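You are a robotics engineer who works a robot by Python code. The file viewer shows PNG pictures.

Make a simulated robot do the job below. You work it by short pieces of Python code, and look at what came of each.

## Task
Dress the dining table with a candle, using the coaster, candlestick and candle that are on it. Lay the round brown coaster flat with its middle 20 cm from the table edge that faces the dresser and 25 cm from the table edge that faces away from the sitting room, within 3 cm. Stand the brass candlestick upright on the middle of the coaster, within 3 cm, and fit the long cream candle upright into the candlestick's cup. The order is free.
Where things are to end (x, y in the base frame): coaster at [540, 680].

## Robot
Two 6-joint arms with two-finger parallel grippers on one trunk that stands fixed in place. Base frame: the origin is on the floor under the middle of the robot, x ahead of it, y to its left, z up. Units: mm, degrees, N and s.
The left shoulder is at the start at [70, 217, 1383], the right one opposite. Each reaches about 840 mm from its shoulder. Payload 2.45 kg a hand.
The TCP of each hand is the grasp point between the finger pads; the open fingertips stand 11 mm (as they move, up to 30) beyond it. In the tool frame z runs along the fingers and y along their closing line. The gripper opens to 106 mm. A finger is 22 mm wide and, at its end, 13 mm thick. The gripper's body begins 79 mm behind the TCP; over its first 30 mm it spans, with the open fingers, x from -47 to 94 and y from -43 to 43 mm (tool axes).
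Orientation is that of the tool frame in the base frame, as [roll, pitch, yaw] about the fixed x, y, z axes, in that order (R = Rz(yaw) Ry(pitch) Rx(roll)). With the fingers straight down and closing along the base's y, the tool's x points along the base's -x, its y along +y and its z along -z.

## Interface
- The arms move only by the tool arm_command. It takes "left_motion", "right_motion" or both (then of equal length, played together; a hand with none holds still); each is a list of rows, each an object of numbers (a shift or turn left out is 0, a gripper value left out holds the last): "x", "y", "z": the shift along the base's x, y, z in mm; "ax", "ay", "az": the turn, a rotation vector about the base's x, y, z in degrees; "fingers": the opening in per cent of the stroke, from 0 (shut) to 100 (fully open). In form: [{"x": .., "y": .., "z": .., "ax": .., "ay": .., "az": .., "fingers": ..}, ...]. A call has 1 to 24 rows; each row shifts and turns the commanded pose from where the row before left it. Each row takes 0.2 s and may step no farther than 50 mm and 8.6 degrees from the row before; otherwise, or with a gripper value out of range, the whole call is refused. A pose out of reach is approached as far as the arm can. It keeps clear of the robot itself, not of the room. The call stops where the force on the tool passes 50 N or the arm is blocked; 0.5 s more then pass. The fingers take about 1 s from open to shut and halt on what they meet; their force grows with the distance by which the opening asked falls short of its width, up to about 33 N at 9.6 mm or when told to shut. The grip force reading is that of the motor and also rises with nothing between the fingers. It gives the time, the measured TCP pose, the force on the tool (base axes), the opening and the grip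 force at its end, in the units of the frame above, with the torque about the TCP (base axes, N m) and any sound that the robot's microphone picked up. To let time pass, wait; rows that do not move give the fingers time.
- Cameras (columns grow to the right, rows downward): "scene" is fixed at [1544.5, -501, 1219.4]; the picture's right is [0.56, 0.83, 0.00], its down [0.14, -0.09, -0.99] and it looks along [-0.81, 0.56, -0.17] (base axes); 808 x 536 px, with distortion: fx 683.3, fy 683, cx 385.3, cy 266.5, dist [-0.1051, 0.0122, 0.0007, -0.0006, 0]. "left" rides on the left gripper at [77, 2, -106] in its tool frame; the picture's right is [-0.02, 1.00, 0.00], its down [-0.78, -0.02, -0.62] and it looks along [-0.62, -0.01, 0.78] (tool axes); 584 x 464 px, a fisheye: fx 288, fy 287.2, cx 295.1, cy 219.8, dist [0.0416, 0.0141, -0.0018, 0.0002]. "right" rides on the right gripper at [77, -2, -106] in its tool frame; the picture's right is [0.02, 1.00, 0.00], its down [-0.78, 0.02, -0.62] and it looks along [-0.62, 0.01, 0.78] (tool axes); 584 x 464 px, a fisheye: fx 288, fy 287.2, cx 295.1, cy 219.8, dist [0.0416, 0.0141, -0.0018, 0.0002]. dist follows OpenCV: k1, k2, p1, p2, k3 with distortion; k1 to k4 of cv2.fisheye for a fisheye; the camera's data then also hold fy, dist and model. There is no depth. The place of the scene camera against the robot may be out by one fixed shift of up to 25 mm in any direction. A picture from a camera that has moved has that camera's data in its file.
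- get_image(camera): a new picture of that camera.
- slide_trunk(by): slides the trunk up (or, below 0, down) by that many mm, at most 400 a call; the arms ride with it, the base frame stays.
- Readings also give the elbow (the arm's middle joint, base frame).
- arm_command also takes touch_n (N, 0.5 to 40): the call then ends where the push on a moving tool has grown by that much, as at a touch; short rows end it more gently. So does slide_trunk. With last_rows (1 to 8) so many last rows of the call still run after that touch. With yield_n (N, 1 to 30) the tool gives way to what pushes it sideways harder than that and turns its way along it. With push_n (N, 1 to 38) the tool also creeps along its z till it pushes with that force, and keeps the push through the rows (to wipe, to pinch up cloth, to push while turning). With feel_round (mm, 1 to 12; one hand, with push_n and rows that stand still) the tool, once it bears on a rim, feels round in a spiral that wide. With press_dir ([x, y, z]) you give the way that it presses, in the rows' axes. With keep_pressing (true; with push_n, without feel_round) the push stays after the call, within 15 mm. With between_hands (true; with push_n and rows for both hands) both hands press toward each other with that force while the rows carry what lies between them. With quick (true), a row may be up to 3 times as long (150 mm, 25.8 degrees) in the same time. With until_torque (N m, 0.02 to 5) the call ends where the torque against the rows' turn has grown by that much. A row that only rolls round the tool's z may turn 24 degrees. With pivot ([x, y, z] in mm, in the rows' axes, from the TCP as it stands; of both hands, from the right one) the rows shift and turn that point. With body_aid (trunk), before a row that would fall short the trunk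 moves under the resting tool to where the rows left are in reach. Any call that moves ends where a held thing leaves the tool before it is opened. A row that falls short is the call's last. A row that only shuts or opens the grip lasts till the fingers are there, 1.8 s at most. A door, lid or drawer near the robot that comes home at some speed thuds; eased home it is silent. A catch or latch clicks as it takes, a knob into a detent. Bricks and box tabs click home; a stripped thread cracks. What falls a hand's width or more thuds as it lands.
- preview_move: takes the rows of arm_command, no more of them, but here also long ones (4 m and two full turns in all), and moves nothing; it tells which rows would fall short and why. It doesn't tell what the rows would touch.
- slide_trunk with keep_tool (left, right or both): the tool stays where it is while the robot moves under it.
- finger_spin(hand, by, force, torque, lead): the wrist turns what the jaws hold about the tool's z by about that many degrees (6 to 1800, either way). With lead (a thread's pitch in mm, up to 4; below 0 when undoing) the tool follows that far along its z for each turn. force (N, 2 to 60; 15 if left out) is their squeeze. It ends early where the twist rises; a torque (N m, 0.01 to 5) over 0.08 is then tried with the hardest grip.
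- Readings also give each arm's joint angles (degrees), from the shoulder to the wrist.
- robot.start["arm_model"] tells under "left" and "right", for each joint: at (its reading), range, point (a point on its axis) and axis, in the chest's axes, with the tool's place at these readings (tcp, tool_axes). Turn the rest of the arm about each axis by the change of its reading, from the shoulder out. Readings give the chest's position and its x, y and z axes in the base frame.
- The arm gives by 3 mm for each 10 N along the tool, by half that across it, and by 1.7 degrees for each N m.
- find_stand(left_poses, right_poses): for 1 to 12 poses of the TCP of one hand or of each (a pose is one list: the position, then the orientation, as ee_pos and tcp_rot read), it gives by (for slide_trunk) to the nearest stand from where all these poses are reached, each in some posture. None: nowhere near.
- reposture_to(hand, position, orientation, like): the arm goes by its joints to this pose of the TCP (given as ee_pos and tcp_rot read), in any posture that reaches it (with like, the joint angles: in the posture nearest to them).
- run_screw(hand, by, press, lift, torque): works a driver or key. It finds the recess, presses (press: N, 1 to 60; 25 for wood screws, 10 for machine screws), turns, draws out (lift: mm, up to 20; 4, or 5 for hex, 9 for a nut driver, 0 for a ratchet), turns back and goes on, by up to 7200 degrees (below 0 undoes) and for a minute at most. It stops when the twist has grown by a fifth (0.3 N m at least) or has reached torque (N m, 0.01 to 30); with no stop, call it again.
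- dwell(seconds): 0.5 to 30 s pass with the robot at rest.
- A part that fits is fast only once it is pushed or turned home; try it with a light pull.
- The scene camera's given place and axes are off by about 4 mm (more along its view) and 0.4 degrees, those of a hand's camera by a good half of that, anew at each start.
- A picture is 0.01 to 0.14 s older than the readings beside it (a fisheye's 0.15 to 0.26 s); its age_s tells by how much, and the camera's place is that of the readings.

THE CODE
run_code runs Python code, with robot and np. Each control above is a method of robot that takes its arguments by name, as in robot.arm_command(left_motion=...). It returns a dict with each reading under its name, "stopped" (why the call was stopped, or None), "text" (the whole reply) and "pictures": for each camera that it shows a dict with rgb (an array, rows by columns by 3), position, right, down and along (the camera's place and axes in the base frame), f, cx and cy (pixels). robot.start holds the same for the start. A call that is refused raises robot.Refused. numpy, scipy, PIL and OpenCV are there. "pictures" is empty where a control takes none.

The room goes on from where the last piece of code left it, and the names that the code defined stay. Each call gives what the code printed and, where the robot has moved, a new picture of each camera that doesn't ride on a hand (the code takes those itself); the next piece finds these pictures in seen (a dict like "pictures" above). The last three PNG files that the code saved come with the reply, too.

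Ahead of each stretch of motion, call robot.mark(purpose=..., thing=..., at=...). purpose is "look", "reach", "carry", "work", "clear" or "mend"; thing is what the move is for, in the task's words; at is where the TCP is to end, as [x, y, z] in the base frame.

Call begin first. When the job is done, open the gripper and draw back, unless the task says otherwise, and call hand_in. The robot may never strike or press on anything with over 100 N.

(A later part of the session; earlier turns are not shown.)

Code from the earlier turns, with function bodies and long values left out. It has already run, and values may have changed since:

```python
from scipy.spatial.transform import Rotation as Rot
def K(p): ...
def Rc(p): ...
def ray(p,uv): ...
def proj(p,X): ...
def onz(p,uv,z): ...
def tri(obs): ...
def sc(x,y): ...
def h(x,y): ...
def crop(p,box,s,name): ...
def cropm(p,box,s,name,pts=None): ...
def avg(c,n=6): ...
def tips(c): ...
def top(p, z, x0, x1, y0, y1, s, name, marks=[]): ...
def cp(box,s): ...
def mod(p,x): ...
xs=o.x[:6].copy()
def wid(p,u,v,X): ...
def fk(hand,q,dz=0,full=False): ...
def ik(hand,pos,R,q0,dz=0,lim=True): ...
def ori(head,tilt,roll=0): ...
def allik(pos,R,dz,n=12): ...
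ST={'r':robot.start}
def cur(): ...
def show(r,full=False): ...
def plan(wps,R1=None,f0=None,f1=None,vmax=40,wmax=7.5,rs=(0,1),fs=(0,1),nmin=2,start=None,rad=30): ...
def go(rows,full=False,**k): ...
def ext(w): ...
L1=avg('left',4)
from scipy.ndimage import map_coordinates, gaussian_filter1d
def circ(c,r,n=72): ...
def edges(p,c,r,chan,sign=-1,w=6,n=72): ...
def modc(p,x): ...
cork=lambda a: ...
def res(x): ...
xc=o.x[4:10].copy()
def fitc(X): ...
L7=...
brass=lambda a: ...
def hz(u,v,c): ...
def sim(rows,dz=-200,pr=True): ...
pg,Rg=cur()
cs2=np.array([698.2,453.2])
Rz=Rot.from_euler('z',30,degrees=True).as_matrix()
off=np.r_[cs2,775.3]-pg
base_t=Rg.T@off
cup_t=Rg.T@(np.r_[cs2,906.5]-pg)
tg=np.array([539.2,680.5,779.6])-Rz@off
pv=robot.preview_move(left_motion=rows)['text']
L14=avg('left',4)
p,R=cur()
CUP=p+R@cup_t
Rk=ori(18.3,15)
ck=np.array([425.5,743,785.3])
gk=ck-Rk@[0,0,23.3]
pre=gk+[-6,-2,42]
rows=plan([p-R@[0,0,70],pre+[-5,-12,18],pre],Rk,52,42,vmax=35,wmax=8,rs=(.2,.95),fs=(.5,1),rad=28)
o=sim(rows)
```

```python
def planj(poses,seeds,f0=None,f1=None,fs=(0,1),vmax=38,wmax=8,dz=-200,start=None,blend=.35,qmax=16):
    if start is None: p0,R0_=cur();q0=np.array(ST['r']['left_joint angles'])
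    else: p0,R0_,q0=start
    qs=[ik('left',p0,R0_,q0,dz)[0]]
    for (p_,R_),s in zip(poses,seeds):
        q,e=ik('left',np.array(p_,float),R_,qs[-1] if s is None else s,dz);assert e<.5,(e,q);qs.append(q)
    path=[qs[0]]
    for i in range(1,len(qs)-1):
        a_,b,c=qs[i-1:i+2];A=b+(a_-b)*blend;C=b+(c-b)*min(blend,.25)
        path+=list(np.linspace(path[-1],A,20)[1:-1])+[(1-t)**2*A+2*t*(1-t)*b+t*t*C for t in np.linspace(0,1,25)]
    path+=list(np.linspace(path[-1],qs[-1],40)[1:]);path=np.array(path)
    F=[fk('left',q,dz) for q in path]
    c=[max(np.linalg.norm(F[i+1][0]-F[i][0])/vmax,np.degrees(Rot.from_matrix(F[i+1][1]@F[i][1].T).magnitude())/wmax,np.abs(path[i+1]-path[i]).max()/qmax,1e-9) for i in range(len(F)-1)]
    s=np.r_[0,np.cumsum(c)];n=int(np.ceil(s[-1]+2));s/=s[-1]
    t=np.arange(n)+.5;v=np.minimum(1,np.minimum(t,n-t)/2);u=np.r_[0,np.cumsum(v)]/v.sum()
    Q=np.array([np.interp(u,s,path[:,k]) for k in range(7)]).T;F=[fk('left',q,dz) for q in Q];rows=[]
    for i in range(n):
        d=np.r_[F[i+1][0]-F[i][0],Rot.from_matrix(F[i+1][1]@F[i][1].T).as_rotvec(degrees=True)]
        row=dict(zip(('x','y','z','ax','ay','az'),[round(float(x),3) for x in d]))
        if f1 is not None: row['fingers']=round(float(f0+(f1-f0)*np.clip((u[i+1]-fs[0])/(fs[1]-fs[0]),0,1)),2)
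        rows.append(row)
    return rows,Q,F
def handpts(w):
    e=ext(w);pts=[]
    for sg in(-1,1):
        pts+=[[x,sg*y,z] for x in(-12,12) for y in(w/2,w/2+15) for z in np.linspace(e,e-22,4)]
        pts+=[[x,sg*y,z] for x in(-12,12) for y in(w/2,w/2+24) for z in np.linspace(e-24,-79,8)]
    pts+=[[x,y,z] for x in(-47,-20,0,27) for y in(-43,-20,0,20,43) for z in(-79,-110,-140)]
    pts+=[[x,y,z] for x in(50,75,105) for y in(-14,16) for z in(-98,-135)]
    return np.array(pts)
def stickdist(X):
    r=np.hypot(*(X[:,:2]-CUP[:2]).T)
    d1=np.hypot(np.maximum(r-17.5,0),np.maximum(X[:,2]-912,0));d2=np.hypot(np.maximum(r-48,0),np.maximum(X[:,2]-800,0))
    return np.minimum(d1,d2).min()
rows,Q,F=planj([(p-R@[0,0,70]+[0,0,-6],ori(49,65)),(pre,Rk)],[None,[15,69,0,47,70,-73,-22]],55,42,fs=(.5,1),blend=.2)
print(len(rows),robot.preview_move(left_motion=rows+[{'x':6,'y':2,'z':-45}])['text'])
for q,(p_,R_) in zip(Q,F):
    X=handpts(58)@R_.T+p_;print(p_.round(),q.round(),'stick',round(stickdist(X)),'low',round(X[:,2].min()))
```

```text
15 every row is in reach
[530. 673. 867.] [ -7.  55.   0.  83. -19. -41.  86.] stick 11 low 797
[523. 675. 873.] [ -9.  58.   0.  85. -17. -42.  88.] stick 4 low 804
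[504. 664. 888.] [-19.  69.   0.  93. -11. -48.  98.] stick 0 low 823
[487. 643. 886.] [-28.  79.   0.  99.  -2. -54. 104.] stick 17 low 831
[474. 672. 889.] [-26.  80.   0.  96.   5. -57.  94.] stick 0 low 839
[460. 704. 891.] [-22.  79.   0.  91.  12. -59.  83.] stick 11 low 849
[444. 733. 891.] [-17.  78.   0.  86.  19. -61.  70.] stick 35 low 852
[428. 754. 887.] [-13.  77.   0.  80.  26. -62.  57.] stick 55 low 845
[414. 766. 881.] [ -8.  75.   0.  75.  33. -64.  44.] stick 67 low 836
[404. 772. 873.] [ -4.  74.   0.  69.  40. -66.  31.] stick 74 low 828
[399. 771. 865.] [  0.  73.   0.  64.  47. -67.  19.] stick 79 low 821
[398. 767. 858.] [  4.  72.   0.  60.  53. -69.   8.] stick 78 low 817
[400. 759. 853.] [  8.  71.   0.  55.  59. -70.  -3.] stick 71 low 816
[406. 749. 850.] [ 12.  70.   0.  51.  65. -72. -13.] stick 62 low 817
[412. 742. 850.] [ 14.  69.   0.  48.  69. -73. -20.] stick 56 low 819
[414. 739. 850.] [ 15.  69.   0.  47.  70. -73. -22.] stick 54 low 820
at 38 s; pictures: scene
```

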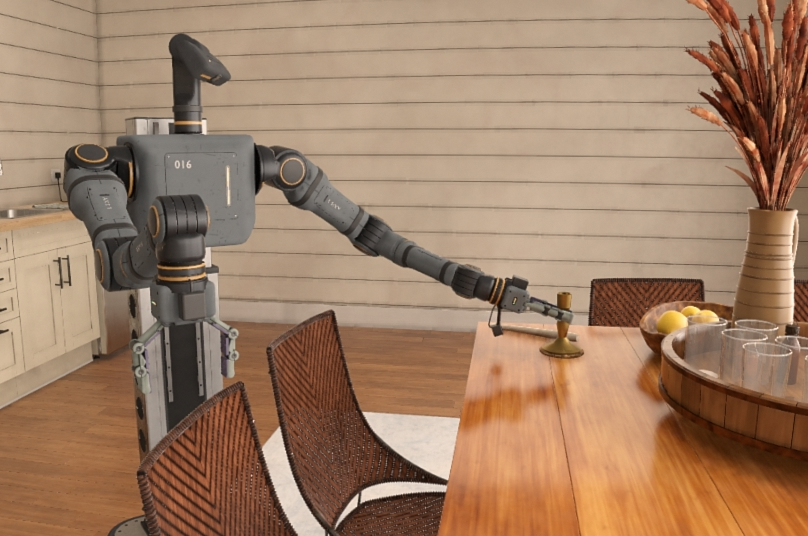

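```python
from scipy.interpolate import BSpline
def par(p,R):
    z=R[:,2];hd=np.degrees(np.arctan2(z[1],z[0]));t=np.degrees(np.arccos(-z[2]))
    ro=Rot.from_matrix(ori(hd,t).T@R).as_rotvec(degrees=True)[2]
    return np.r_[p,hd,t,ro]
def planb(ctrl,f0=None,f1=None,fs=(0,1),vmax=38,wmax=8,ramp=2):
    C=np.array(ctrl,float);k=min(2,len(C)-1);kn=np.r_[[0]*k,np.linspace(0,1,len(C)-k+1),[1]*k]
    path=BSpline(kn,C,k)(np.linspace(0,1,200));F=[(x[:3],ori(*x[3:])) for x in path]
    c=[max(np.linalg.norm(F[i+1][0]-F[i][0])/vmax,np.degrees(Rot.from_matrix(F[i+1][1]@F[i][1].T).magnitude())/wmax,1e-9) for i in range(len(F)-1)]
    s=np.r_[0,np.cumsum(c)];n=int(np.ceil(s[-1]+ramp));s/=s[-1]
    t=np.arange(n)+.5;v=np.minimum(1,np.minimum(t,n-t)/ramp);u=np.r_[0,np.cumsum(v)]/v.sum()
    Q=np.array([np.interp(u,s,path[:,j]) for j in range(6)]).T;F=[(x[:3],ori(*x[3:])) for x in Q];rows=[]
    for i in range(n):
        d=np.r_[F[i+1][0]-F[i][0],Rot.from_matrix(F[i+1][1]@F[i][1].T).as_rotvec(degrees=True)]
        row=dict(zip(('x','y','z','ax','ay','az'),[round(float(x),3) for x in d]))
        if f1 is not None: row['fingers']=round(float(f0+(f1-f0)*np.clip((u[i+1]-fs[0])/(fs[1]-fs[0]),0,1)),2)
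        rows.append(row)
    return rows,F
def report(F,w,q=None,extra=None):
    q=np.array(ST['r']['left_joint angles']) if q is None else q
    for p_,R_ in F:
        q,e=ik('left',p_,R_,q,-200);X=handpts(w)@R_.T+p_
        s=''
        if extra is not None:
            Y=extra@R_.T+p_;s=f'| held stick {stickdist(Y)-11:.0f} low {Y[:,2].min()-11:.0f} ends {Y[0].round()} {Y[-1].round()}'
        print(p_.round(),q.round(),round(e,1),'stick',round(stickdist(X)),'low',round(X[:,2].min()),s)
p,R=cur();print(par(p,R))
rows,F=planb([par(p,R),[503,644,903,47,50,0],[488,640,950,47,22,0],[425,728,915,30,15,0],par(pre,Rk)],65,42,fs=(.6,1))
print(len(rows),robot.preview_move(left_motion=rows+[{'x':6,'y':2,'z':-45}])['text'])
report(F,69)
```

```text
[530.   673.3  866.7   47.95  71.9    0.33]
13 left hand would fall short: row 5, 6, 7, 8, 9, 10, 11, 12 (row 5: the arm can't take that pose from this posture; short by 14.0 mm and 7.0 degrees; another posture of the arm reaches the last pose; with body_aid the robot looks for a place from which the rows are in reach)
[530. 673. 867.] [ -7.  55.   0.  83. -19. -41.  86.] 0.0 stick 16 low 797 
[528. 671. 870.] [ -8.  57.   0.  84. -15. -42.  84.] 0.0 stick 16 low 804 
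[521. 664. 879.] [-11.  64.   0.  89.  -2. -46.  81.] 0.0 stick 16 low 826 
[513. 656. 891.] [-16.  75.   0.  92.  15. -48.  82.] 0.0 stick 16 low 856 
[506. 649. 904.] [-24.  90.   0.  93.  32. -46.  85.] 3.0 stick 20 low 878 
[500. 644. 916.] [-18.  90.   0.  92.  48. -51.  71.] 6.8 stick 24 low 889 
[495. 642. 928.] [-13.  90.   0.  89.  60. -56.  59.] 4.5 stick 27 low 901 
[488. 646. 938.] [-10.  91.   0.  85.  71. -60.  48.] 0.0 stick 28 low 910 
[472. 663. 939.] [-17.  99.   0.  78.  90. -57.  35.] 0.0 stick 24 low 911 
[452. 690. 930.] [-20.  98.   0.  70.  99. -57.  19.] 0.0 stick 27 low 902 
[435. 714. 911.] [-29. 101.   0.  62. 113. -53.   2.] 0.0 stick 44 low 883 
[422. 730. 883.] [-45. 106.   0.  55. 135. -48. -17.] 0.0 stick 62 low 855 
[415. 737. 858.] [-58. 110.   0.  49. 154. -46. -32.] 0.0 stick 56 low 831 
[414. 739. 850.] [-62. 111.   0.  47. 160. -45. -37.] 0.0 stick 53 low 822
at 38 s; pictures: scene
```

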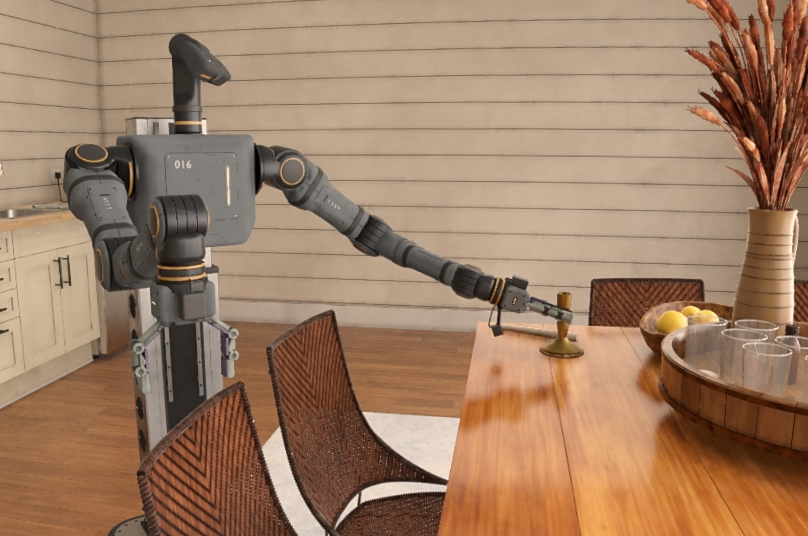

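```python
rows,F=planb([par(p,R),[514,653,905,58,52,0],[503,648,962,62,22,0],[432,728,925,38,13,0],par(pre,Rk)],65,42,fs=(.6,1))
print(len(rows),robot.preview_move(left_motion=rows+[{'x':6,'y':2,'z':-45}])['text'])
report(F,69)
# later turn upright
cand=np.array([Rk.T@(ck+s*np.array([np.cos(np.radians(18.3)),np.sin(np.radians(18.3)),0.015])-gk) for s in np.linspace(90,-160,26)])
print('turn')
qk=ik('left',gk,Rk,[15,69,0,47,70,-73,-22],-200)[0]
for hd in (60,75):
    Ri=ori(hd,75,180);pi=np.r_[CUP[:2],935]-Ri@cand[0]
    rows2,Q2,F2=planj([(gk+[0,0,60],Rk),(pi,Ri)],[None,[4,64,0,93,-6,-65,-103]],start=(gk,Rk,qk))
    print(hd,len(rows2));report(F2,20,qk,cand)
```

```text
14 every row is in reach
[530. 673. 867.] [ -7.  55.   0.  83. -19. -41.  86.] 0.0 stick 16 low 797 
[529. 672. 870.] [ -7.  56.   0.  84. -15. -43.  83.] 0.0 stick 16 low 804 
[525. 667. 880.] [ -7.  59.   0.  87.  -4. -50.  78.] 0.0 stick 15 low 827 
[520. 661. 894.] [ -5.  63.   0.  90.   9. -57.  73.] 0.0 stick 14 low 857 
[515. 656. 908.] [ -1.  66.   0.  90.  20. -65.  68.] 0.0 stick 12 low 882 
[511. 652. 922.] [  5.  67.   0.  89.  29. -72.  63.] 0.0 stick 11 low 895 
[508. 650. 937.] [ 12.  65.   0.  85.  35. -80.  56.] 0.0 stick 16 low 909 
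[501. 654. 948.] [ 19.  65.   0.  79.  41. -86.  48.] 0.0 stick 20 low 920 
[486. 668. 950.] [ 22.  66.   0.  73.  48. -88.  38.] 0.0 stick 19 low 922 
[465. 691. 942.] [ 21.  70.   0.  67.  56. -86.  26.] 0.0 stick 12 low 914 
[447. 711. 926.] [ 18.  72.   0.  61.  62. -83.  14.] 0.0 stick 27 low 898 
[433. 724. 904.] [ 16.  72.   0.  57.  66. -79.   2.] 0.0 stick 45 low 876 
[422. 733. 878.] [ 15.  71.   0.  52.  69. -76. -10.] 0.0 stick 62 low 851 
[416. 738. 857.] [ 15.  69.   0.  48.  70. -74. -19.] 0.0 stick 55 low 830 
[414. 739. 850.] [ 15.  69.   0.  47.  70. -73. -22.] 0.0 stick 53 low 822 
turn
60 23
[420. 741. 808.] [ 24.  62.   0.  37.  61. -71. -29.] 0.0 stick 53 low 776 | held stick 36 low 772 ends [511. 771. 787.] [274. 693. 783.]
[420. 742. 817.] [ 23.  63.   0.  38.  62. -71. -28.] 0.0 stick 54 low 785 | held stick 37 low 781 ends [511. 773. 796.] [274. 694. 792.]
[419. 744. 844.] [ 21.  66.   0.  42.  65. -74. -25.] 0.0 stick 58 low 812 | held stick 44 low 807 ends [511. 774. 823.] [274. 695. 818.]
[420. 745. 863.] [ 19.  68.   0.  47.  64. -75. -26.] 0.0 stick 67 low 830 | held stick 49 low 829 ends [512. 769. 841.] [269. 710. 840.]
[421. 748. 870.] [ 17.  69.   0.  50.  61. -75. -29.] 0.0 stick 72 low 835 | held stick 49 low 834 ends [514. 764. 845.] [267. 730. 852.]
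[422. 750. 876.] [ 16.  69.   0.  53.  58. -75. -33.] 0.0 stick 75 low 840 | held stick 48 low 837 ends [516. 760. 848.] [267. 749. 864.]
[424. 752. 882.] [ 15.  69.   0.  56.  55. -75. -36.] 0.0 stick 75 low 845 | held stick 47 low 839 ends [517. 755. 850.] [269. 767. 878.]
[427. 754. 888.] [ 14.  70.   0.  59.  51. -74. -40.] 0.0 stick 76 low 850 | held stick 44 low 840 ends [518. 750. 851.] [274. 784. 893.]
[430. 756. 894.] [ 13.  70.   0.  61.  48. -74. -43.] 0.0 stick 77 low 857 | held stick 40 low 842 ends [519. 746. 853.] [281. 800. 909.]
[434. 757. 901.] [ 12.  70.   0.  64.  44. -74. -47.] 0.0 stick 76 low 862 | held stick 35 low 843 ends [520. 742. 854.] [291. 813. 928.]
[439. 757. 909.] [ 11.  70.   0.  67.  41. -73. -51.] 0.0 stick 76 low 869 | held stick 31 low 845 ends [520. 738. 856.] [304. 824. 947.]
[444. 756. 917.] [ 10.  70.   0.  69.  38. -73. -54.] 0.0 stick 76 low 877 | held stick 27 low 847 ends [520. 734. 858.] [318. 832. 968.]
[450. 754. 925.] [  9.  70.   0.  72.  34. -73. -58.] 0.0 stick 76 low 885 | held stick 24 low 850 ends [521. 730. 861.] [335. 837. 989.]
[457. 751. 935.] [  8.  71.   0.  74.  31. -73. -62.] 0.0 stick 77 low 894 | held stick 20 low 854 ends [521. 726. 865.] [ 353.  839. 1012.]
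[464. 747. 944.] [  6.  71.   0.  77.  27. -72. -65.] 0.0 stick 75 low 905 | held stick 16 low 858 ends [522. 722. 869.] [ 373.  837. 1034.]
[471. 742. 954.] [  5.  71.   0.  80.  24. -72. -69.] 0.0 stick 70 low 916 | held stick 12 low 862 ends [523. 718. 873.] [ 394.  831. 1056.]
[479. 735. 964.] [  4.  71.   0.  82.  20. -72. -73.] 0.0 stick 67 low 928 | held stick 8 low 868 ends [524. 714. 879.] [ 416.  821. 1078.]
[487. 727. 975.] [  3.  71.   0.  85.  17. -71. -77.] 0.0 stick 66 low 940 | held stick 4 low 875 ends [525. 710. 886.] [ 438.  808. 1099.]
[495. 717. 986.] [  2.  72.   0.  88.  13. -71. -80.] 0.0 stick 66 low 953 | held stick -1 low 882 ends [527. 706. 893.] [ 460.  791. 1119.]
[504. 706. 997.] [  1.  72.   0.  91.   9. -71. -84.] 0.0 stick 70 low 967 | held stick -7 low 891 ends [529. 701. 902.] [ 482.  769. 1138.]
[ 512.  693. 1008.] [ -0.  72.   0.  94.   6. -70. -88.] 0.0 stick 77 low 982 | held stick -11 low 901 ends [531. 695. 912.] [ 502.  744. 1155.]
[ 520.  679. 1020.] [ -1.  72.   0.  96.   2. -70. -92.] 0.0 stick 87 low 996 | held stick -0 low 912 ends [534. 688. 923.] [ 522.  716. 1171.]
[ 525.  666. 1028.] [ -2.  72.   0.  99.  -1. -70. -95.] 0.0 stick 96 low 1004 | held stick 9 low 921 ends [537. 683. 932.] [ 535.  692. 1182.]
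[ 527.  662. 1031.] [ -3.  72.   0.  99.  -2. -70. -96.] 0.0 stick 100 low 1006 | held stick 12 low 924 ends [538. 681. 935.] [ 540.  684. 1185.]
75 22
[420. 741. 808.] [ 24.  62.   0.  37.  61. -71. -29.] 0.0 stick 53 low 776 | held stick 36 low 772 ends [511. 771. 787.] [274. 693. 783.]
[420. 742. 817.] [ 23.  63.   0.  38.  62. -71. -28.] 0.0 stick 54 low 785 | held stick 37 low 781 ends [511. 773. 796.] [274. 694. 792.]
[419. 744. 844.] [ 21.  66.   0.  42.  65. -74. -25.] 0.0 stick 58 low 812 | held stick 44 low 808 ends [511. 774. 823.] [274. 695. 819.]
[422. 740. 857.] [ 20.  67.   0.  47.  63. -75. -27.] 0.0 stick 61 low 824 | held stick 40 low 824 ends [515. 763. 835.] [272. 707. 836.]
[426. 738. 859.] [ 19.  66.   0.  49.  59. -76. -31.] 0.0 stick 59 low 824 | held stick 31 low 822 ends [519. 752. 833.] [271. 722. 842.]
[430. 736. 859.] [ 19.  66.   0.  52.  55. -76. -35.] 0.0 stick 57 low 824 | held stick 22 low 819 ends [523. 742. 830.] [274. 737. 849.]
[434. 734. 860.] [ 19.  65.   0.  54.  51. -77. -39.] 0.0 stick 56 low 824 | held stick 16 low 815 ends [526. 733. 826.] [279. 752. 858.]
[439. 733. 861.] [ 19.  64.   0.  56.  47. -77. -43.] 0.0 stick 54 low 824 | held stick 12 low 812 ends [529. 724. 823.] [287. 767. 868.]
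[444. 731. 863.] [ 19.  63.   0.  58.  42. -77. -47.] 0.0 stick 48 low 826 | held stick 8 low 809 ends [531. 716. 820.] [297. 780. 880.]
[450. 730. 867.] [ 19.  62.   0.  61.  38. -78. -52.] 0.0 stick 42 low 829 | held stick 0 low 806 ends [533. 709. 817.] [310. 792. 895.]
[457. 728. 871.] [ 19.  61.   0.  63.  33. -78. -56.] 0.0 stick 37 low 832 | held stick -6 low 806 ends [535. 703. 817.] [325. 801. 912.]
[464. 726. 878.] [ 19.  60.   0.  65.  29. -78. -61.] 0.0 stick 35 low 838 | held stick -11 low 806 ends [536. 698. 817.] [343. 808. 930.]
[471. 723. 885.] [ 19.  58.   0.  67.  24. -78. -65.] 0.0 stick 36 low 846 | held stick -11 low 807 ends [537. 693. 818.] [361. 812. 951.]
[479. 720. 895.] [ 19.  57.   0.  70.  19. -79. -70.] 0.0 stick 28 low 855 | held stick -11 low 811 ends [538. 690. 822.] [382. 813. 973.]
[487. 716. 905.] [ 19.  56.   0.  72.  14. -79. -75.] 0.0 stick 21 low 866 | held stick -11 low 816 ends [539. 688. 827.] [403. 811. 997.]
[495. 712. 918.] [ 19.  55.   0.  74.   9. -79. -80.] 0.0 stick 20 low 880 | held stick -11 low 823 ends [540. 686. 834.] [ 425.  804. 1022.]
[503. 706. 932.] [ 19.  54.   0.  77.   4. -80. -85.] 0.0 stick 18 low 896 | held stick -11 low 833 ends [541. 685. 844.] [ 447.  794. 1048.]
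[511. 700. 948.] [ 19.  53.   0.  79.  -1. -80. -90.] 0.0 stick 23 low 914 | held stick -11 low 845 ends [541. 684. 856.] [ 468.  780. 1075.]
[518. 692. 966.] [ 19.  51.   0.  82.  -6. -80. -95.] 0.0 stick 33 low 935 | held stick -11 low 860 ends [542. 684. 871.] [ 488.  761. 1103.]
[524. 683. 986.] [  19.   50.    0.   85.  -12.  -81. -101.] 0.0 stick 50 low 958 | held stick -11 low 878 ends [541. 683. 889.] [ 507.  739. 1130.]
[ 529.  672. 1007.] [  19.   49.    0.   87.  -18.  -81. -106.] 0.0 stick 73 low 984 | held stick -11 low 899 ends [540. 682. 910.] [ 524.  713. 1158.]
[ 532.  663. 1025.] [  19.   48.    0.   89.  -22.  -81. -111.] 0.0 stick 93 low 1001 | held stick 5 low 917 ends [539. 681. 928.] [ 535.  692. 1178.]
[ 532.  660. 1031.] [  19.   47.    0.   90.  -24.  -81. -112.] 0.0 stick 100 low 1006 | held stick 12 low 924 ends [538. 681. 935.] [ 539.  684. 1185.]
at 38 s; pictures: scene
```

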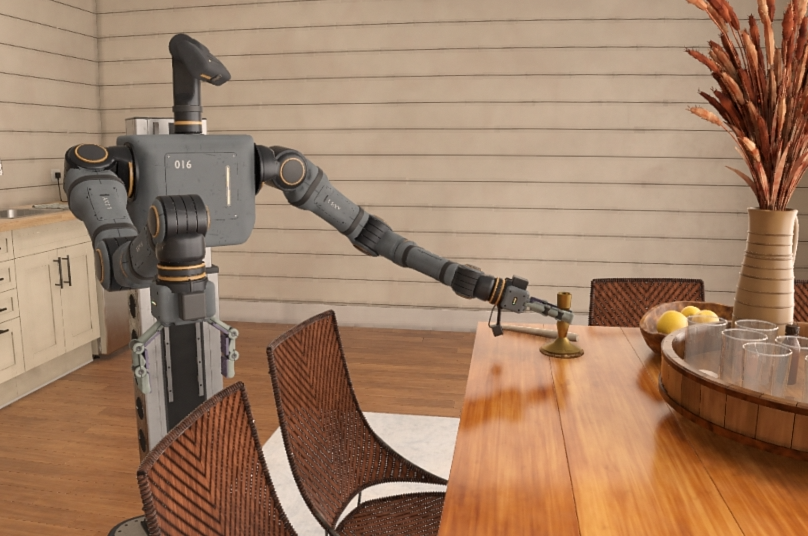

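```python
rows,F=planb([par(p,R),[516,651,905,58,52,0],[505,644,972,62,22,0],[430,728,945,38,13,0],par(pre,Rk)],75,42,fs=(.55,1))
pv=robot.preview_move(left_motion=rows+[{'x':6,'y':2,'z':-45}])['text'];print(len(rows),pv)
cl=[round(stickdist(handpts(1.06*w['fingers'])@R_.T+p_)) for w,(p_,R_) in zip(rows,F[1:])];print(cl)
report(F,79)
assert 'every row' in pv and min(cl)>=17
robot.mark(purpose='clear',thing='candlestick',at=p.tolist())
r=go([{'fingers':32},{'fingers':75}])
assert r['left_width']>75
L15=avg('left',4);S15=avg('scene')
robot.mark(purpose='reach',thing='candle',at=gk.tolist())
r=go(rows)
L16=avg('left',6);S16=avg('scene',8)
cropm(modc(L16,xc),(0,0,584,464),2,'a.png',np.r_[cand@Rk.T+gk,circ([*CUP[:2],781],45,24),circ([*CUP[:2],911],17,12)])
cropm(mod(S16,xs),(470,250,610,370),8,'c.png')
```

```text
14 every row is in reach
[22, 22, 21, 20, 21, 28, 34, 33, 26, 31, 49, 67, 59, 56]
[530. 673. 867.] [ -7.  55.   0.  83. -19. -41.  86.] 0.0 stick 21 low 797 
[529. 671. 870.] [ -7.  56.   0.  84. -15. -43.  83.] 0.0 stick 21 low 804 
[525. 666. 880.] [ -6.  59.   0.  87.  -4. -50.  78.] 0.0 stick 21 low 827 
[521. 659. 895.] [ -4.  63.   0.  90.   9. -58.  73.] 0.0 stick 21 low 858 
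[517. 654. 910.] [ -0.  65.   0.  90.  20. -65.  68.] 0.0 stick 20 low 886 
[513. 650. 925.] [  6.  66.   0.  89.  29. -73.  62.] 0.0 stick 21 low 901 
[510. 647. 942.] [ 13.  65.   0.  85.  35. -81.  55.] 0.0 stick 27 low 917 
[502. 651. 957.] [ 20.  64.   0.  80.  41. -87.  48.] 0.0 stick 34 low 931 
[486. 666. 962.] [ 23.  67.   0.  74.  48. -90.  38.] 0.0 stick 34 low 937 
[465. 689. 957.] [ 22.  71.   0.  68.  56. -88.  27.] 0.0 stick 28 low 932 
[446. 710. 941.] [ 18.  73.   0.  62.  63. -84.  15.] 0.0 stick 28 low 916 
[432. 724. 916.] [ 15.  74.   0.  58.  67. -80.   3.] 0.0 stick 44 low 891 
[421. 733. 885.] [ 14.  72.   0.  53.  70. -76.  -9.] 0.0 stick 60 low 860 
[415. 738. 859.] [ 14.  70.   0.  48.  70. -74. -19.] 0.0 stick 57 low 834 
[414. 739. 850.] [ 15.  69.   0.  47.  70. -73. -22.] 0.0 stick 53 low 825 
{'stopped': None, 'time': 39.5, 'left_ee_pos': [530.5, 672.7, 867.6], 'left_tcp_rot': [179.1, 71.7, -132.9], 'left_wrist_force': [-0.2, -0.1, 0.1], 'left_mean force': [-0.02, 0.14, -0.17], 'left_torque': [0.03, 0.01, 0.0], 'left_width': 79.1, 'left_grip_force': 0.1, 'left_joint angles': [-6.1, 54.4, 0.0, 82.2, -19.1, -40.9, 85.0], "left joints allow a turn about the tool's z of": [250.0, -80.0]}
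{'stopped': None, 'time': 42.7, 'left_ee_pos': [415.2, 738.3, 848.3], 'left_tcp_rot': [179.9, 15.0, -161.8], 'left_wrist_force': [-1.3, -0.1, 0.4], 'left_torque': [-0.02, -0.02, -0.01], 'left_width': 45.6, 'left_grip_force': 0.1, 'left_joint angles': [14.5, 68.7, 0.0, 47.3, 70.2, -72.7, -21.9], "left joints allow a turn about the tool's z of": [150.0, -190.0]}
at 43 s; pictures: scene, a.png, c.png
```

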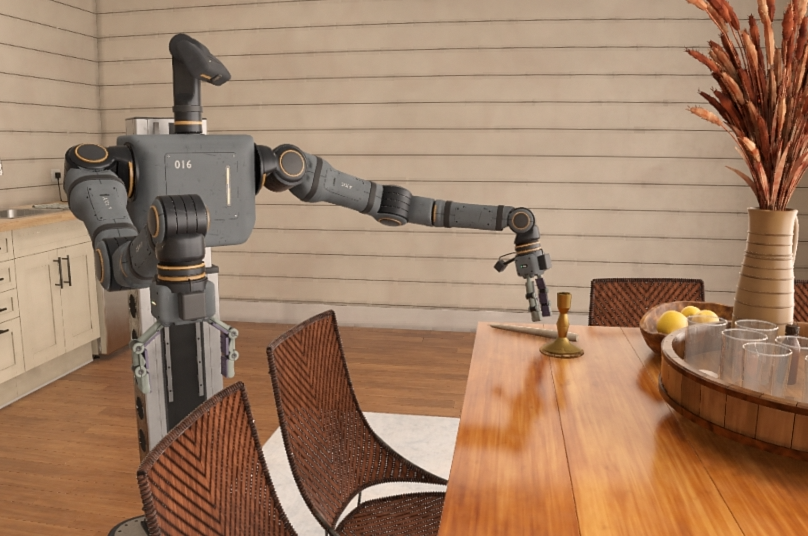

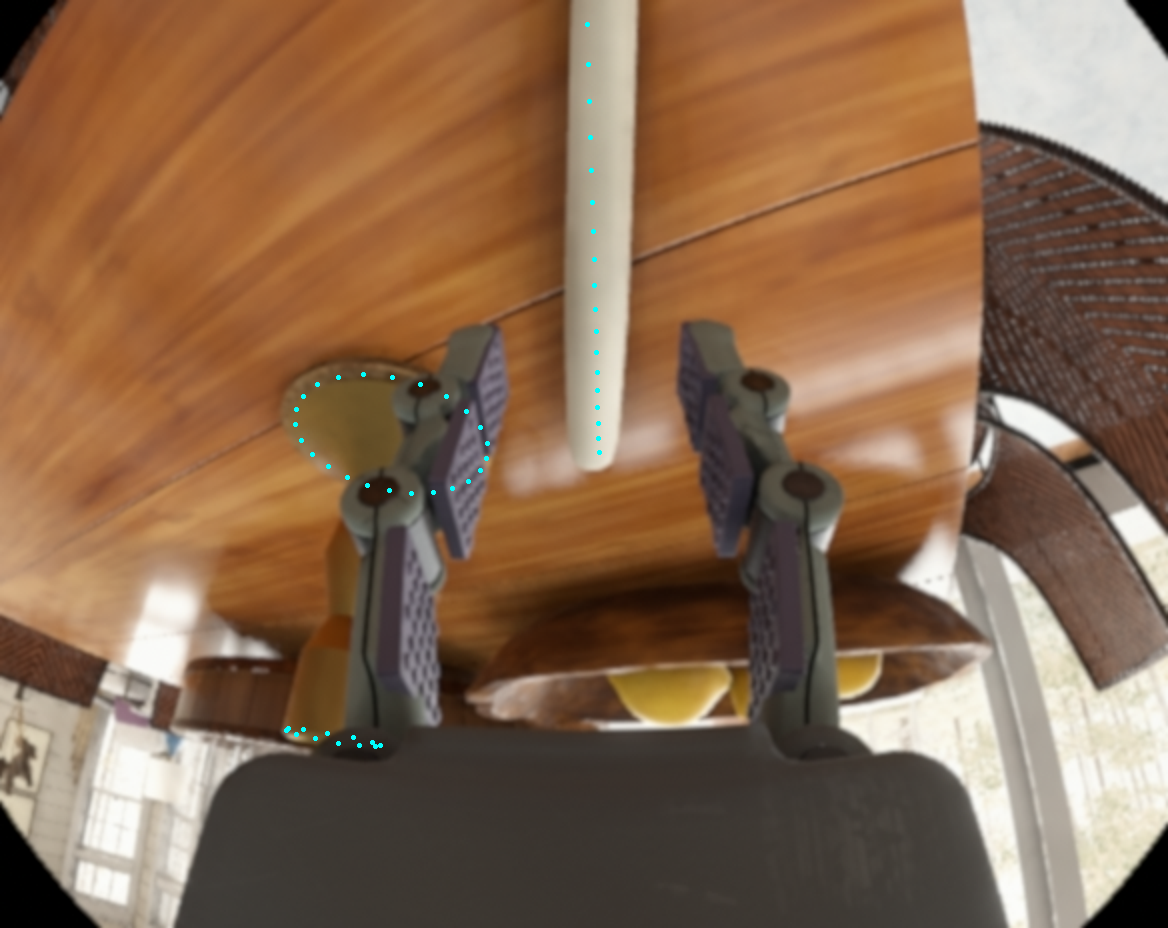

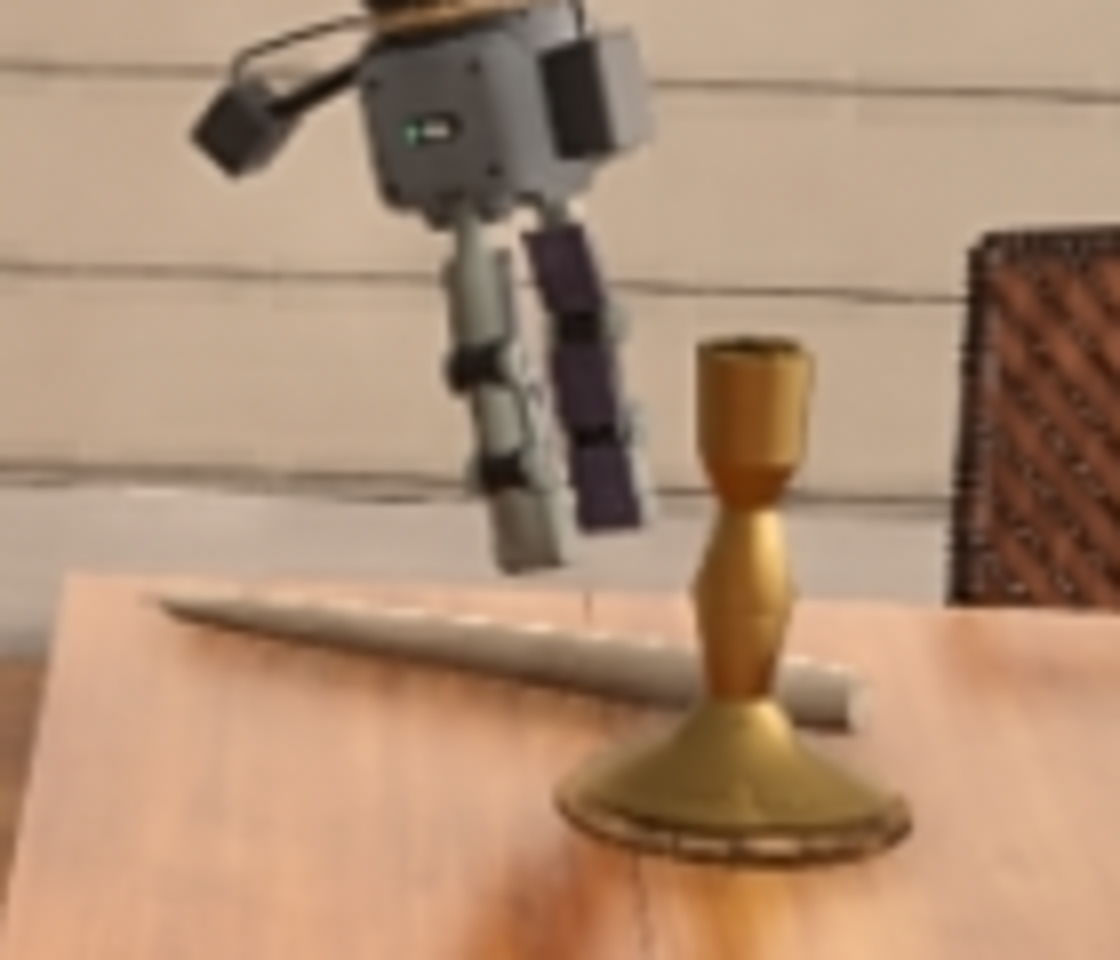

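```python
def cand_edges(P_,vs,u0=268,u1=330):
    im=P_['rgb'].astype(float);ch=im[...,2]-.35*im[...,0];out=[]
    for v in vs:
        s=np.arange(u0,u1,.1);g=gaussian_filter1d(map_coordinates(ch,[np.full(len(s),v),s],order=1),7,order=1)
        out.append((v,s[np.argmax(g)],s[np.argmin(g)]))
    return np.array(out)
q=modc(L16,xc);ee=cand_edges(L16,range(5,210,12));M=[]
for v,u0,u1 in ee:
    X=onz(q,[((u0+u1)/2,v)],785)[0];M.append(X);print(v,round(u0,1),round(u1,1),X,round(wid(q,(u0,v),(u1,v),X),1))
M=np.array(M);pf=np.polyfit(M[:,0],M[:,1],1);print(np.degrees(np.arctan(pf[0])),np.polyval(pf,425))
print(onz(q,[h(594,471)],795.5))
```

```text
5.0 284.9 318.5 [344.97 720.6  785.  ] 15.4
17.0 284.4 318.1 [350.68 722.18 785.  ] 15.8
29.0 284.2 317.7 [356.54 723.87 785.  ] 16.1
41.0 283.9 317.6 [362.57 725.66 785.  ] 16.5
53.0 283.8 317.0 [368.84 727.45 785.  ] 16.7
65.0 283.6 316.8 [375.32 729.38 785.  ] 17.1
77.0 283.2 316.3 [382.12 731.26 785.  ] 17.6
89.0 283.0 316.1 [389.18 733.36 785.  ] 18.1
101.0 282.5 315.7 [396.63 735.43 785.  ] 18.7
113.0 282.3 315.2 [404.47 737.67 785.  ] 19.1
125.0 282.0 314.8 [412.77 740.04 785.  ] 19.7
137.0 281.8 314.7 [421.55 742.68 785.  ] 20.5
149.0 281.8 313.8 [430.98 745.31 785.  ] 20.7
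161.0 281.6 313.6 [441.06 748.3  785.  ] 21.5
173.0 281.9 312.6 [451.99 751.43 785.  ] 21.5
185.0 282.2 311.4 [463.88 754.76 785.  ] 21.4
197.0 282.5 310.6 [476.84 758.55 785.  ] 21.6
209.0 282.9 309.8 [491.12 762.77 785.  ] 21.8
16.076917939142774 743.6309582410738
[[512.87 769.74 795.5 ]]
at 43 s; pictures: none, as the robot has not moved
```

```python
Rk=ori(16.2,15);ck=np.array([445,749.4,785.6]);gk=ck-Rk@[0,0,23]
rows=plan([gk+[0,0,5]],Rk,42,36,vmax=16)
pv=robot.preview_move(left_motion=rows+[{'z':-9}])['text'];print(pv,stickdist(handpts(40)@Rk.T+gk))
assert 'every row' in pv
robot.mark(purpose='reach',thing='candle',at=gk.tolist())
r=go(rows)
r=go([{'z':-1}]*10,touch_n=2.5)
L17=avg('left',4)
cropm(modc(L17,xc),(170,40,420,330),3,'a.png')
cropm(mod(avg('scene'),xs),(470,250,610,370),8,'c.png')
```

```text
left hand would fall short: row 7 (row 7: the arm is stretched; short by 5.0 mm and 0.0 degrees; the last pose is in reach with the trunk moved by -50.0 mm; with body_aid the robot looks for a place from which the rows are in reach) 31.590540273420835
Traceback (most recent call last):
  File "code32", line 5, in <module>
    assert 'every row' in pv
           ^^^^^^^^^^^^^^^^^
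AssertionError
at 43 s; pictures: scene
```

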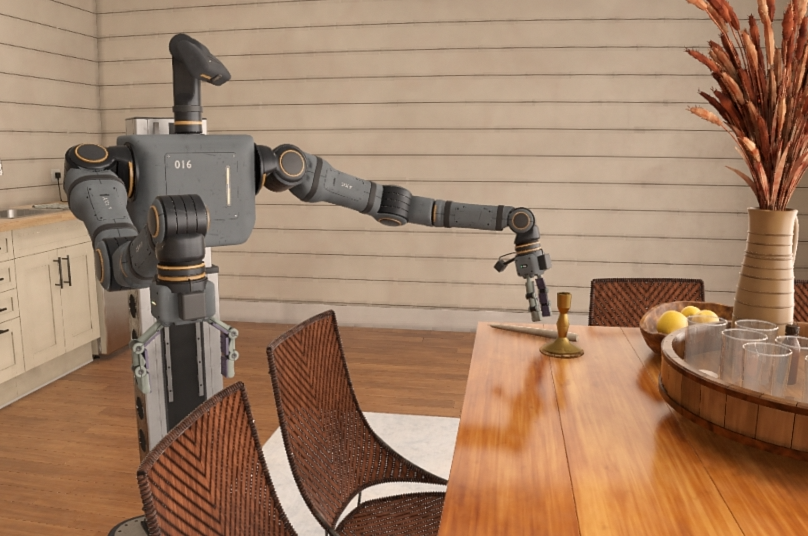

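```python
Rk=ori(16.2,18);ck=np.array([440,748,785.6]);gk=ck-Rk@[0,0,23]
rows=plan([gk+[0,0,5]],Rk,42,36,vmax=16)
pv=robot.preview_move(left_motion=rows+[{'z':-10}])['text'];print(gk,pv,stickdist(handpts(40)@Rk.T+gk))
assert 'every row' in pv
robot.mark(purpose='reach',thing='candle',at=gk.tolist())
r=go(rows)
r=go([{'z':-1}]*10,touch_n=2.5)
L17=avg('left',4)
cropm(modc(L17,xc),(170,40,420,330),3,'a.png')
cropm(mod(avg('scene'),xs),(470,250,610,370),8,'c.png')
```

```text
[433.17 746.02 807.47] every row is in reach 36.00178320211913
{'stopped': None, 'time': 43.9, 'left_ee_pos': [430.7, 746.2, 813.3], 'left_tcp_rot': [179.9, 18.0, -163.8], 'left_wrist_force': [0.1, -0.1, -0.7], 'left_torque': [-0.03, -0.02, 0.0], 'left_width': 38.5, 'left_grip_force': 0.0, 'left_joint angles': [26.3, 61.4, 0.0, 34.9, 61.9, -68.6, -32.4], "left joints allow a turn about the tool's z of": [140.0, -200.0]}
{'stopped': "stopped in row 10 (left hand): the force on the tool changed by as much as was asked; the commanded pose now lies on the row's line, as far along as the tool got", 'time': 46.6, 'left_ee_pos': [431.5, 746.4, 806.4], 'left_tcp_rot': [179.9, 18.0, -163.7], 'left_wrist_force': [-0.1, 0.6, 0.9], 'left_torque': [-0.02, 0.0, -0.01], 'left_width': 38.5, 'left_grip_force': 0.0, 'left_joint angles': [28.7, 60.1, 0.0, 32.0, 60.1, -67.8, -34.0], "left joints allow a turn about the tool's z of": [130.0, -200.0]}
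at 47 s; pictures: scene, a.png, c.png
```

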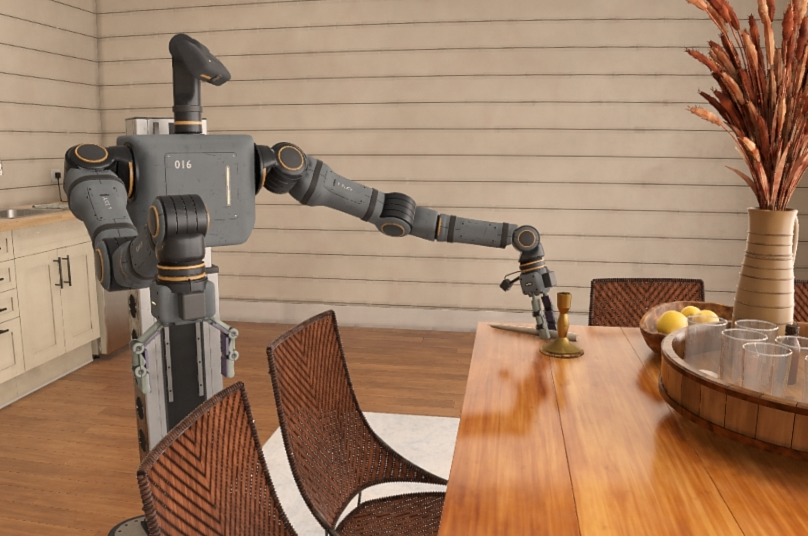

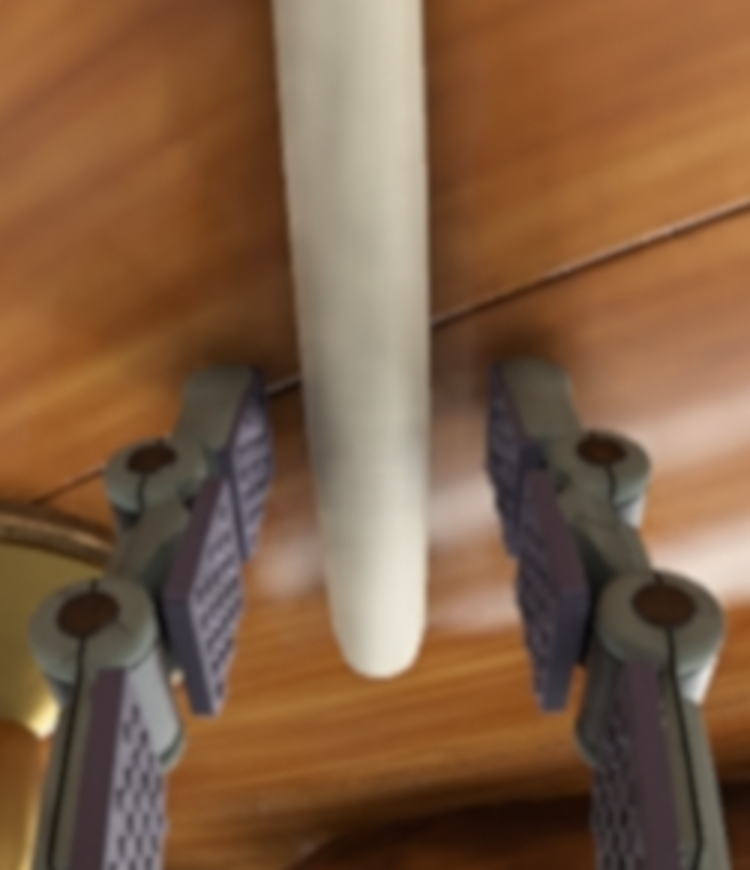

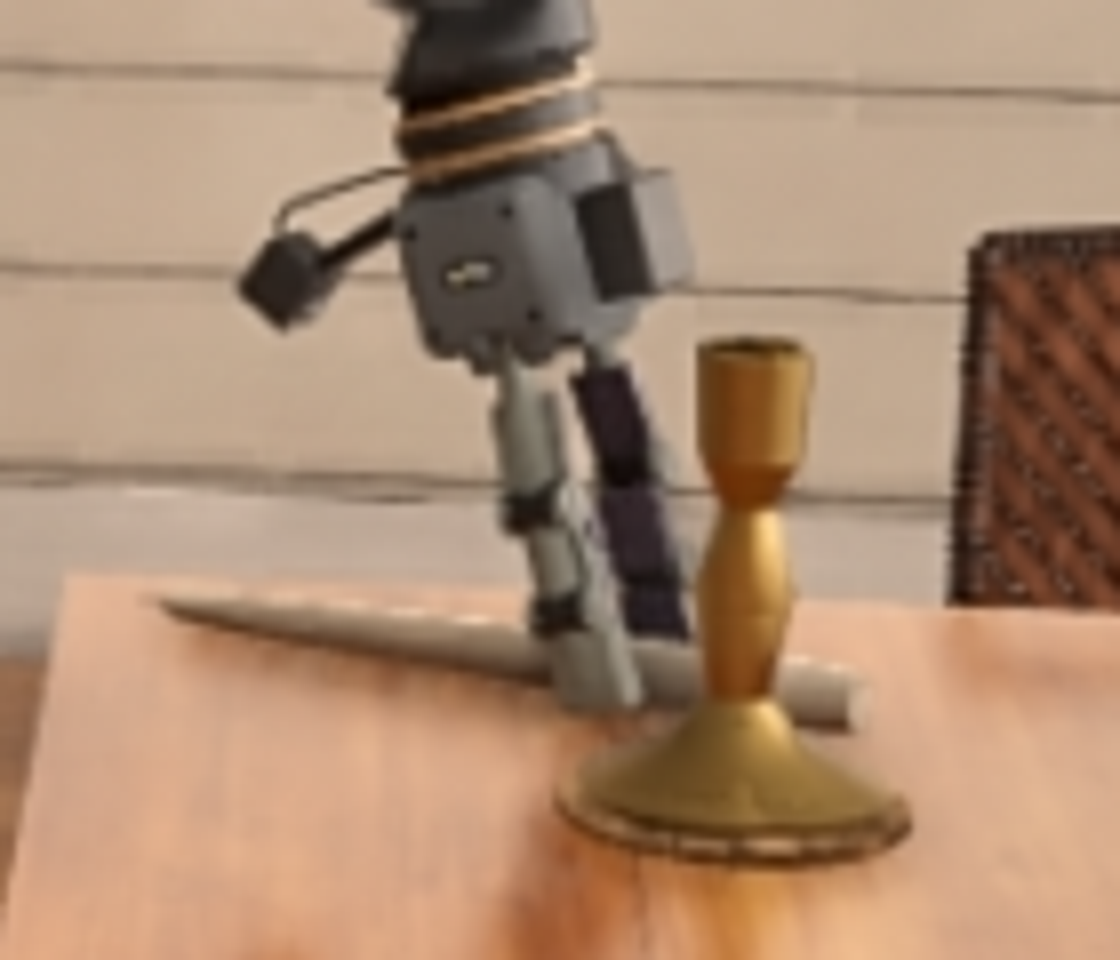

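```python
r=go([{'x':.5,'y':-1.7,'z':.7,'fingers':28},{'fingers':0},{},{}])
pk,Rk2=cur()
L18=avg('left',6)
cropm(modc(L18,xc),(170,40,420,330),3,'a.png')
ax_=np.array([np.cos(np.radians(16.2)),np.sin(np.radians(16.2)),0.02]);ax_/=np.linalg.norm(ax_)
butt=np.array([512,768.5,787])
cand=np.array([Rk2.T@(butt-s*ax_-pk) for s in np.linspace(0,250,26)]);print(cand[0],cand[-1])
Ri=ori(66,72,180)
d=Ri@(cand[0]-cand[-1]);d/=np.linalg.norm(d);Ri=Rot.from_rotvec(np.cross(d,[0,0,-1])).as_matrix()@Ri
pi=np.r_[CUP[:2],930]-Ri@cand[0]
rows,Q2,F2=planj([(pk+[0,0,150],Rk2),(pi+[0,0,40],Ri),(pi,Ri)],[None,[10,64,0,93,-6,-70,-103],None],blend=.5)
print(len(rows));report(F2,20,None,cand)
```

```text
{'stopped': None, 'time': 47.8, 'left_ee_pos': [433.1, 744.2, 807.7], 'left_tcp_rot': [-180.0, 18.0, -163.7], 'left_wrist_force': [0.1, 0.5, 0.3], 'left_mean force': [-0.39, -0.29, 0.11], 'left_torque': [0.0, 0.0, 0.01], 'left_width': 19.6, 'left_grip_force': 32.9, 'left_joint angles': [27.5, 60.3, 0.0, 33.3, 60.7, -68.0, -33.1], "left joints allow a turn about the tool's z of": [140.0, -200.0]}
[-72.11   1.18  45.2 ] [167.15   1.61 -27.29]
24
[433. 744. 808.] [ 28.  60.   0.  33.  61. -68. -33.] 0.0 stick 42 low 776 | held stick 33 low 771 ends [512. 769. 787.] [272. 699. 782.]
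[434. 746. 817.] [ 27.  61.   0.  34.  61. -69. -32.] 0.0 stick 42 low 785 | held stick 34 low 780 ends [513. 770. 796.] [273. 700. 791.]
[435. 750. 845.] [ 27.  64.   0.  37.  63. -72. -30.] 0.0 stick 48 low 813 | held stick 44 low 807 ends [514. 774. 825.] [274. 703. 818.]
[436. 752. 883.] [ 26.  67.   0.  41.  65. -75. -28.] 0.0 stick 73 low 850 | held stick 69 low 844 ends [515. 777. 863.] [275. 705. 855.]
[436. 750. 920.] [ 25.  70.   0.  47.  65. -79. -27.] 0.0 stick 73 low 887 | held stick 65 low 883 ends [516. 772. 899.] [273. 711. 894.]
[437. 747. 938.] [ 24.  72.   0.  51.  63. -81. -29.] 0.0 stick 74 low 904 | held stick 56 low 904 ends [517. 763. 915.] [270. 727. 918.]
[439. 746. 946.] [ 23.  72.   0.  55.  60. -82. -33.] 0.0 stick 75 low 910 | held stick 49 low 908 ends [519. 756. 919.] [270. 744. 933.]
[442. 745. 949.] [ 22.  72.   0.  58.  56. -82. -37.] 0.0 stick 75 low 912 | held stick 42 low 909 ends [521. 749. 920.] [273. 760. 946.]
[445. 744. 951.] [ 22.  72.   0.  61.  53. -82. -41.] 0.0 stick 76 low 914 | held stick 36 low 907 ends [523. 743. 918.] [279. 777. 959.]
[449. 744. 953.] [ 21.  71.   0.  63.  49. -82. -45.] 0.0 stick 76 low 915 | held stick 30 low 904 ends [525. 737. 915.] [287. 791. 972.]
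[453. 743. 955.] [ 20.  70.   0.  66.  45. -81. -50.] 0.0 stick 76 low 917 | held stick 24 low 901 ends [526. 732. 912.] [298. 804. 987.]
[458. 741. 958.] [ 19.  70.   0.  68.  41. -81. -54.] 0.0 stick 76 low 918 | held stick 19 low 899 ends [527. 727. 910.] [ 312.  815. 1003.]
[463. 739. 962.] [ 18.  69.   0.  70.  37. -81. -59.] 0.0 stick 75 low 922 | held stick 15 low 898 ends [528. 723. 909.] [ 328.  822. 1022.]
[469. 737. 966.] [ 17.  69.   0.  73.  33. -81. -63.] 0.0 stick 73 low 926 | held stick 11 low 898 ends [529. 719. 909.] [ 346.  826. 1041.]
[475. 733. 972.] [ 17.  68.   0.  76.  29. -80. -68.] 0.0 stick 71 low 932 | held stick 6 low 898 ends [529. 715. 909.] [ 366.  827. 1061.]
[481. 729. 979.] [ 16.  68.   0.  78.  25. -80. -72.] 0.0 stick 69 low 939 | held stick 3 low 900 ends [530. 711. 911.] [ 387.  823. 1082.]
[488. 723. 986.] [ 15.  67.   0.  81.  21. -80. -77.] 0.0 stick 69 low 948 | held stick -1 low 903 ends [531. 707. 914.] [ 409.  816. 1103.]
[495. 716. 994.] [ 14.  66.   0.  83.  17. -79. -82.] 0.0 stick 70 low 957 | held stick -2 low 907 ends [532. 704. 918.] [ 431.  805. 1124.]
[ 502.  709. 1003.] [ 13.  66.   0.  86.  13. -79. -86.] 0.0 stick 73 low 968 | held stick 1 low 913 ends [533. 700. 924.] [ 453.  789. 1144.]
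[ 508.  699. 1012.] [ 12.  65.   0.  89.   9. -79. -91.] 0.0 stick 79 low 981 | held stick 8 low 920 ends [534. 696. 931.] [ 475.  769. 1163.]
[ 515.  689. 1022.] [ 11.  64.   0.  91.   4. -78. -96.] 0.0 stick 87 low 994 | held stick 17 low 929 ends [535. 692. 940.] [ 497.  746. 1181.]
[ 521.  677. 1033.] [  10.   63.    0.   94.   -0.  -78. -101.] 0.0 stick 98 low 1008 | held stick 27 low 939 ends [536. 687. 950.] [ 516.  718. 1197.]
[ 527.  664. 1042.] [   9.   62.    0.   97.   -5.  -77. -106.] 0.0 stick 110 low 1021 | held stick 37 low 949 ends [538. 682. 960.] [ 535.  687. 1210.]
[ 528.  661. 1022.] [   7.   60.    0.   96.   -9.  -76. -106.] 0.0 stick 89 low 999 | held stick 16 low 928 ends [538. 681. 939.] [ 538.  681. 1189.]
[ 527.  661. 1012.] [   7.   59.    0.   96.  -10.  -75. -105.] 0.0 stick 80 low 990 | held stick 7 low 919 ends [538. 681. 930.] [ 538.  681. 1180.]
at 48 s; pictures: scene, a.png
```

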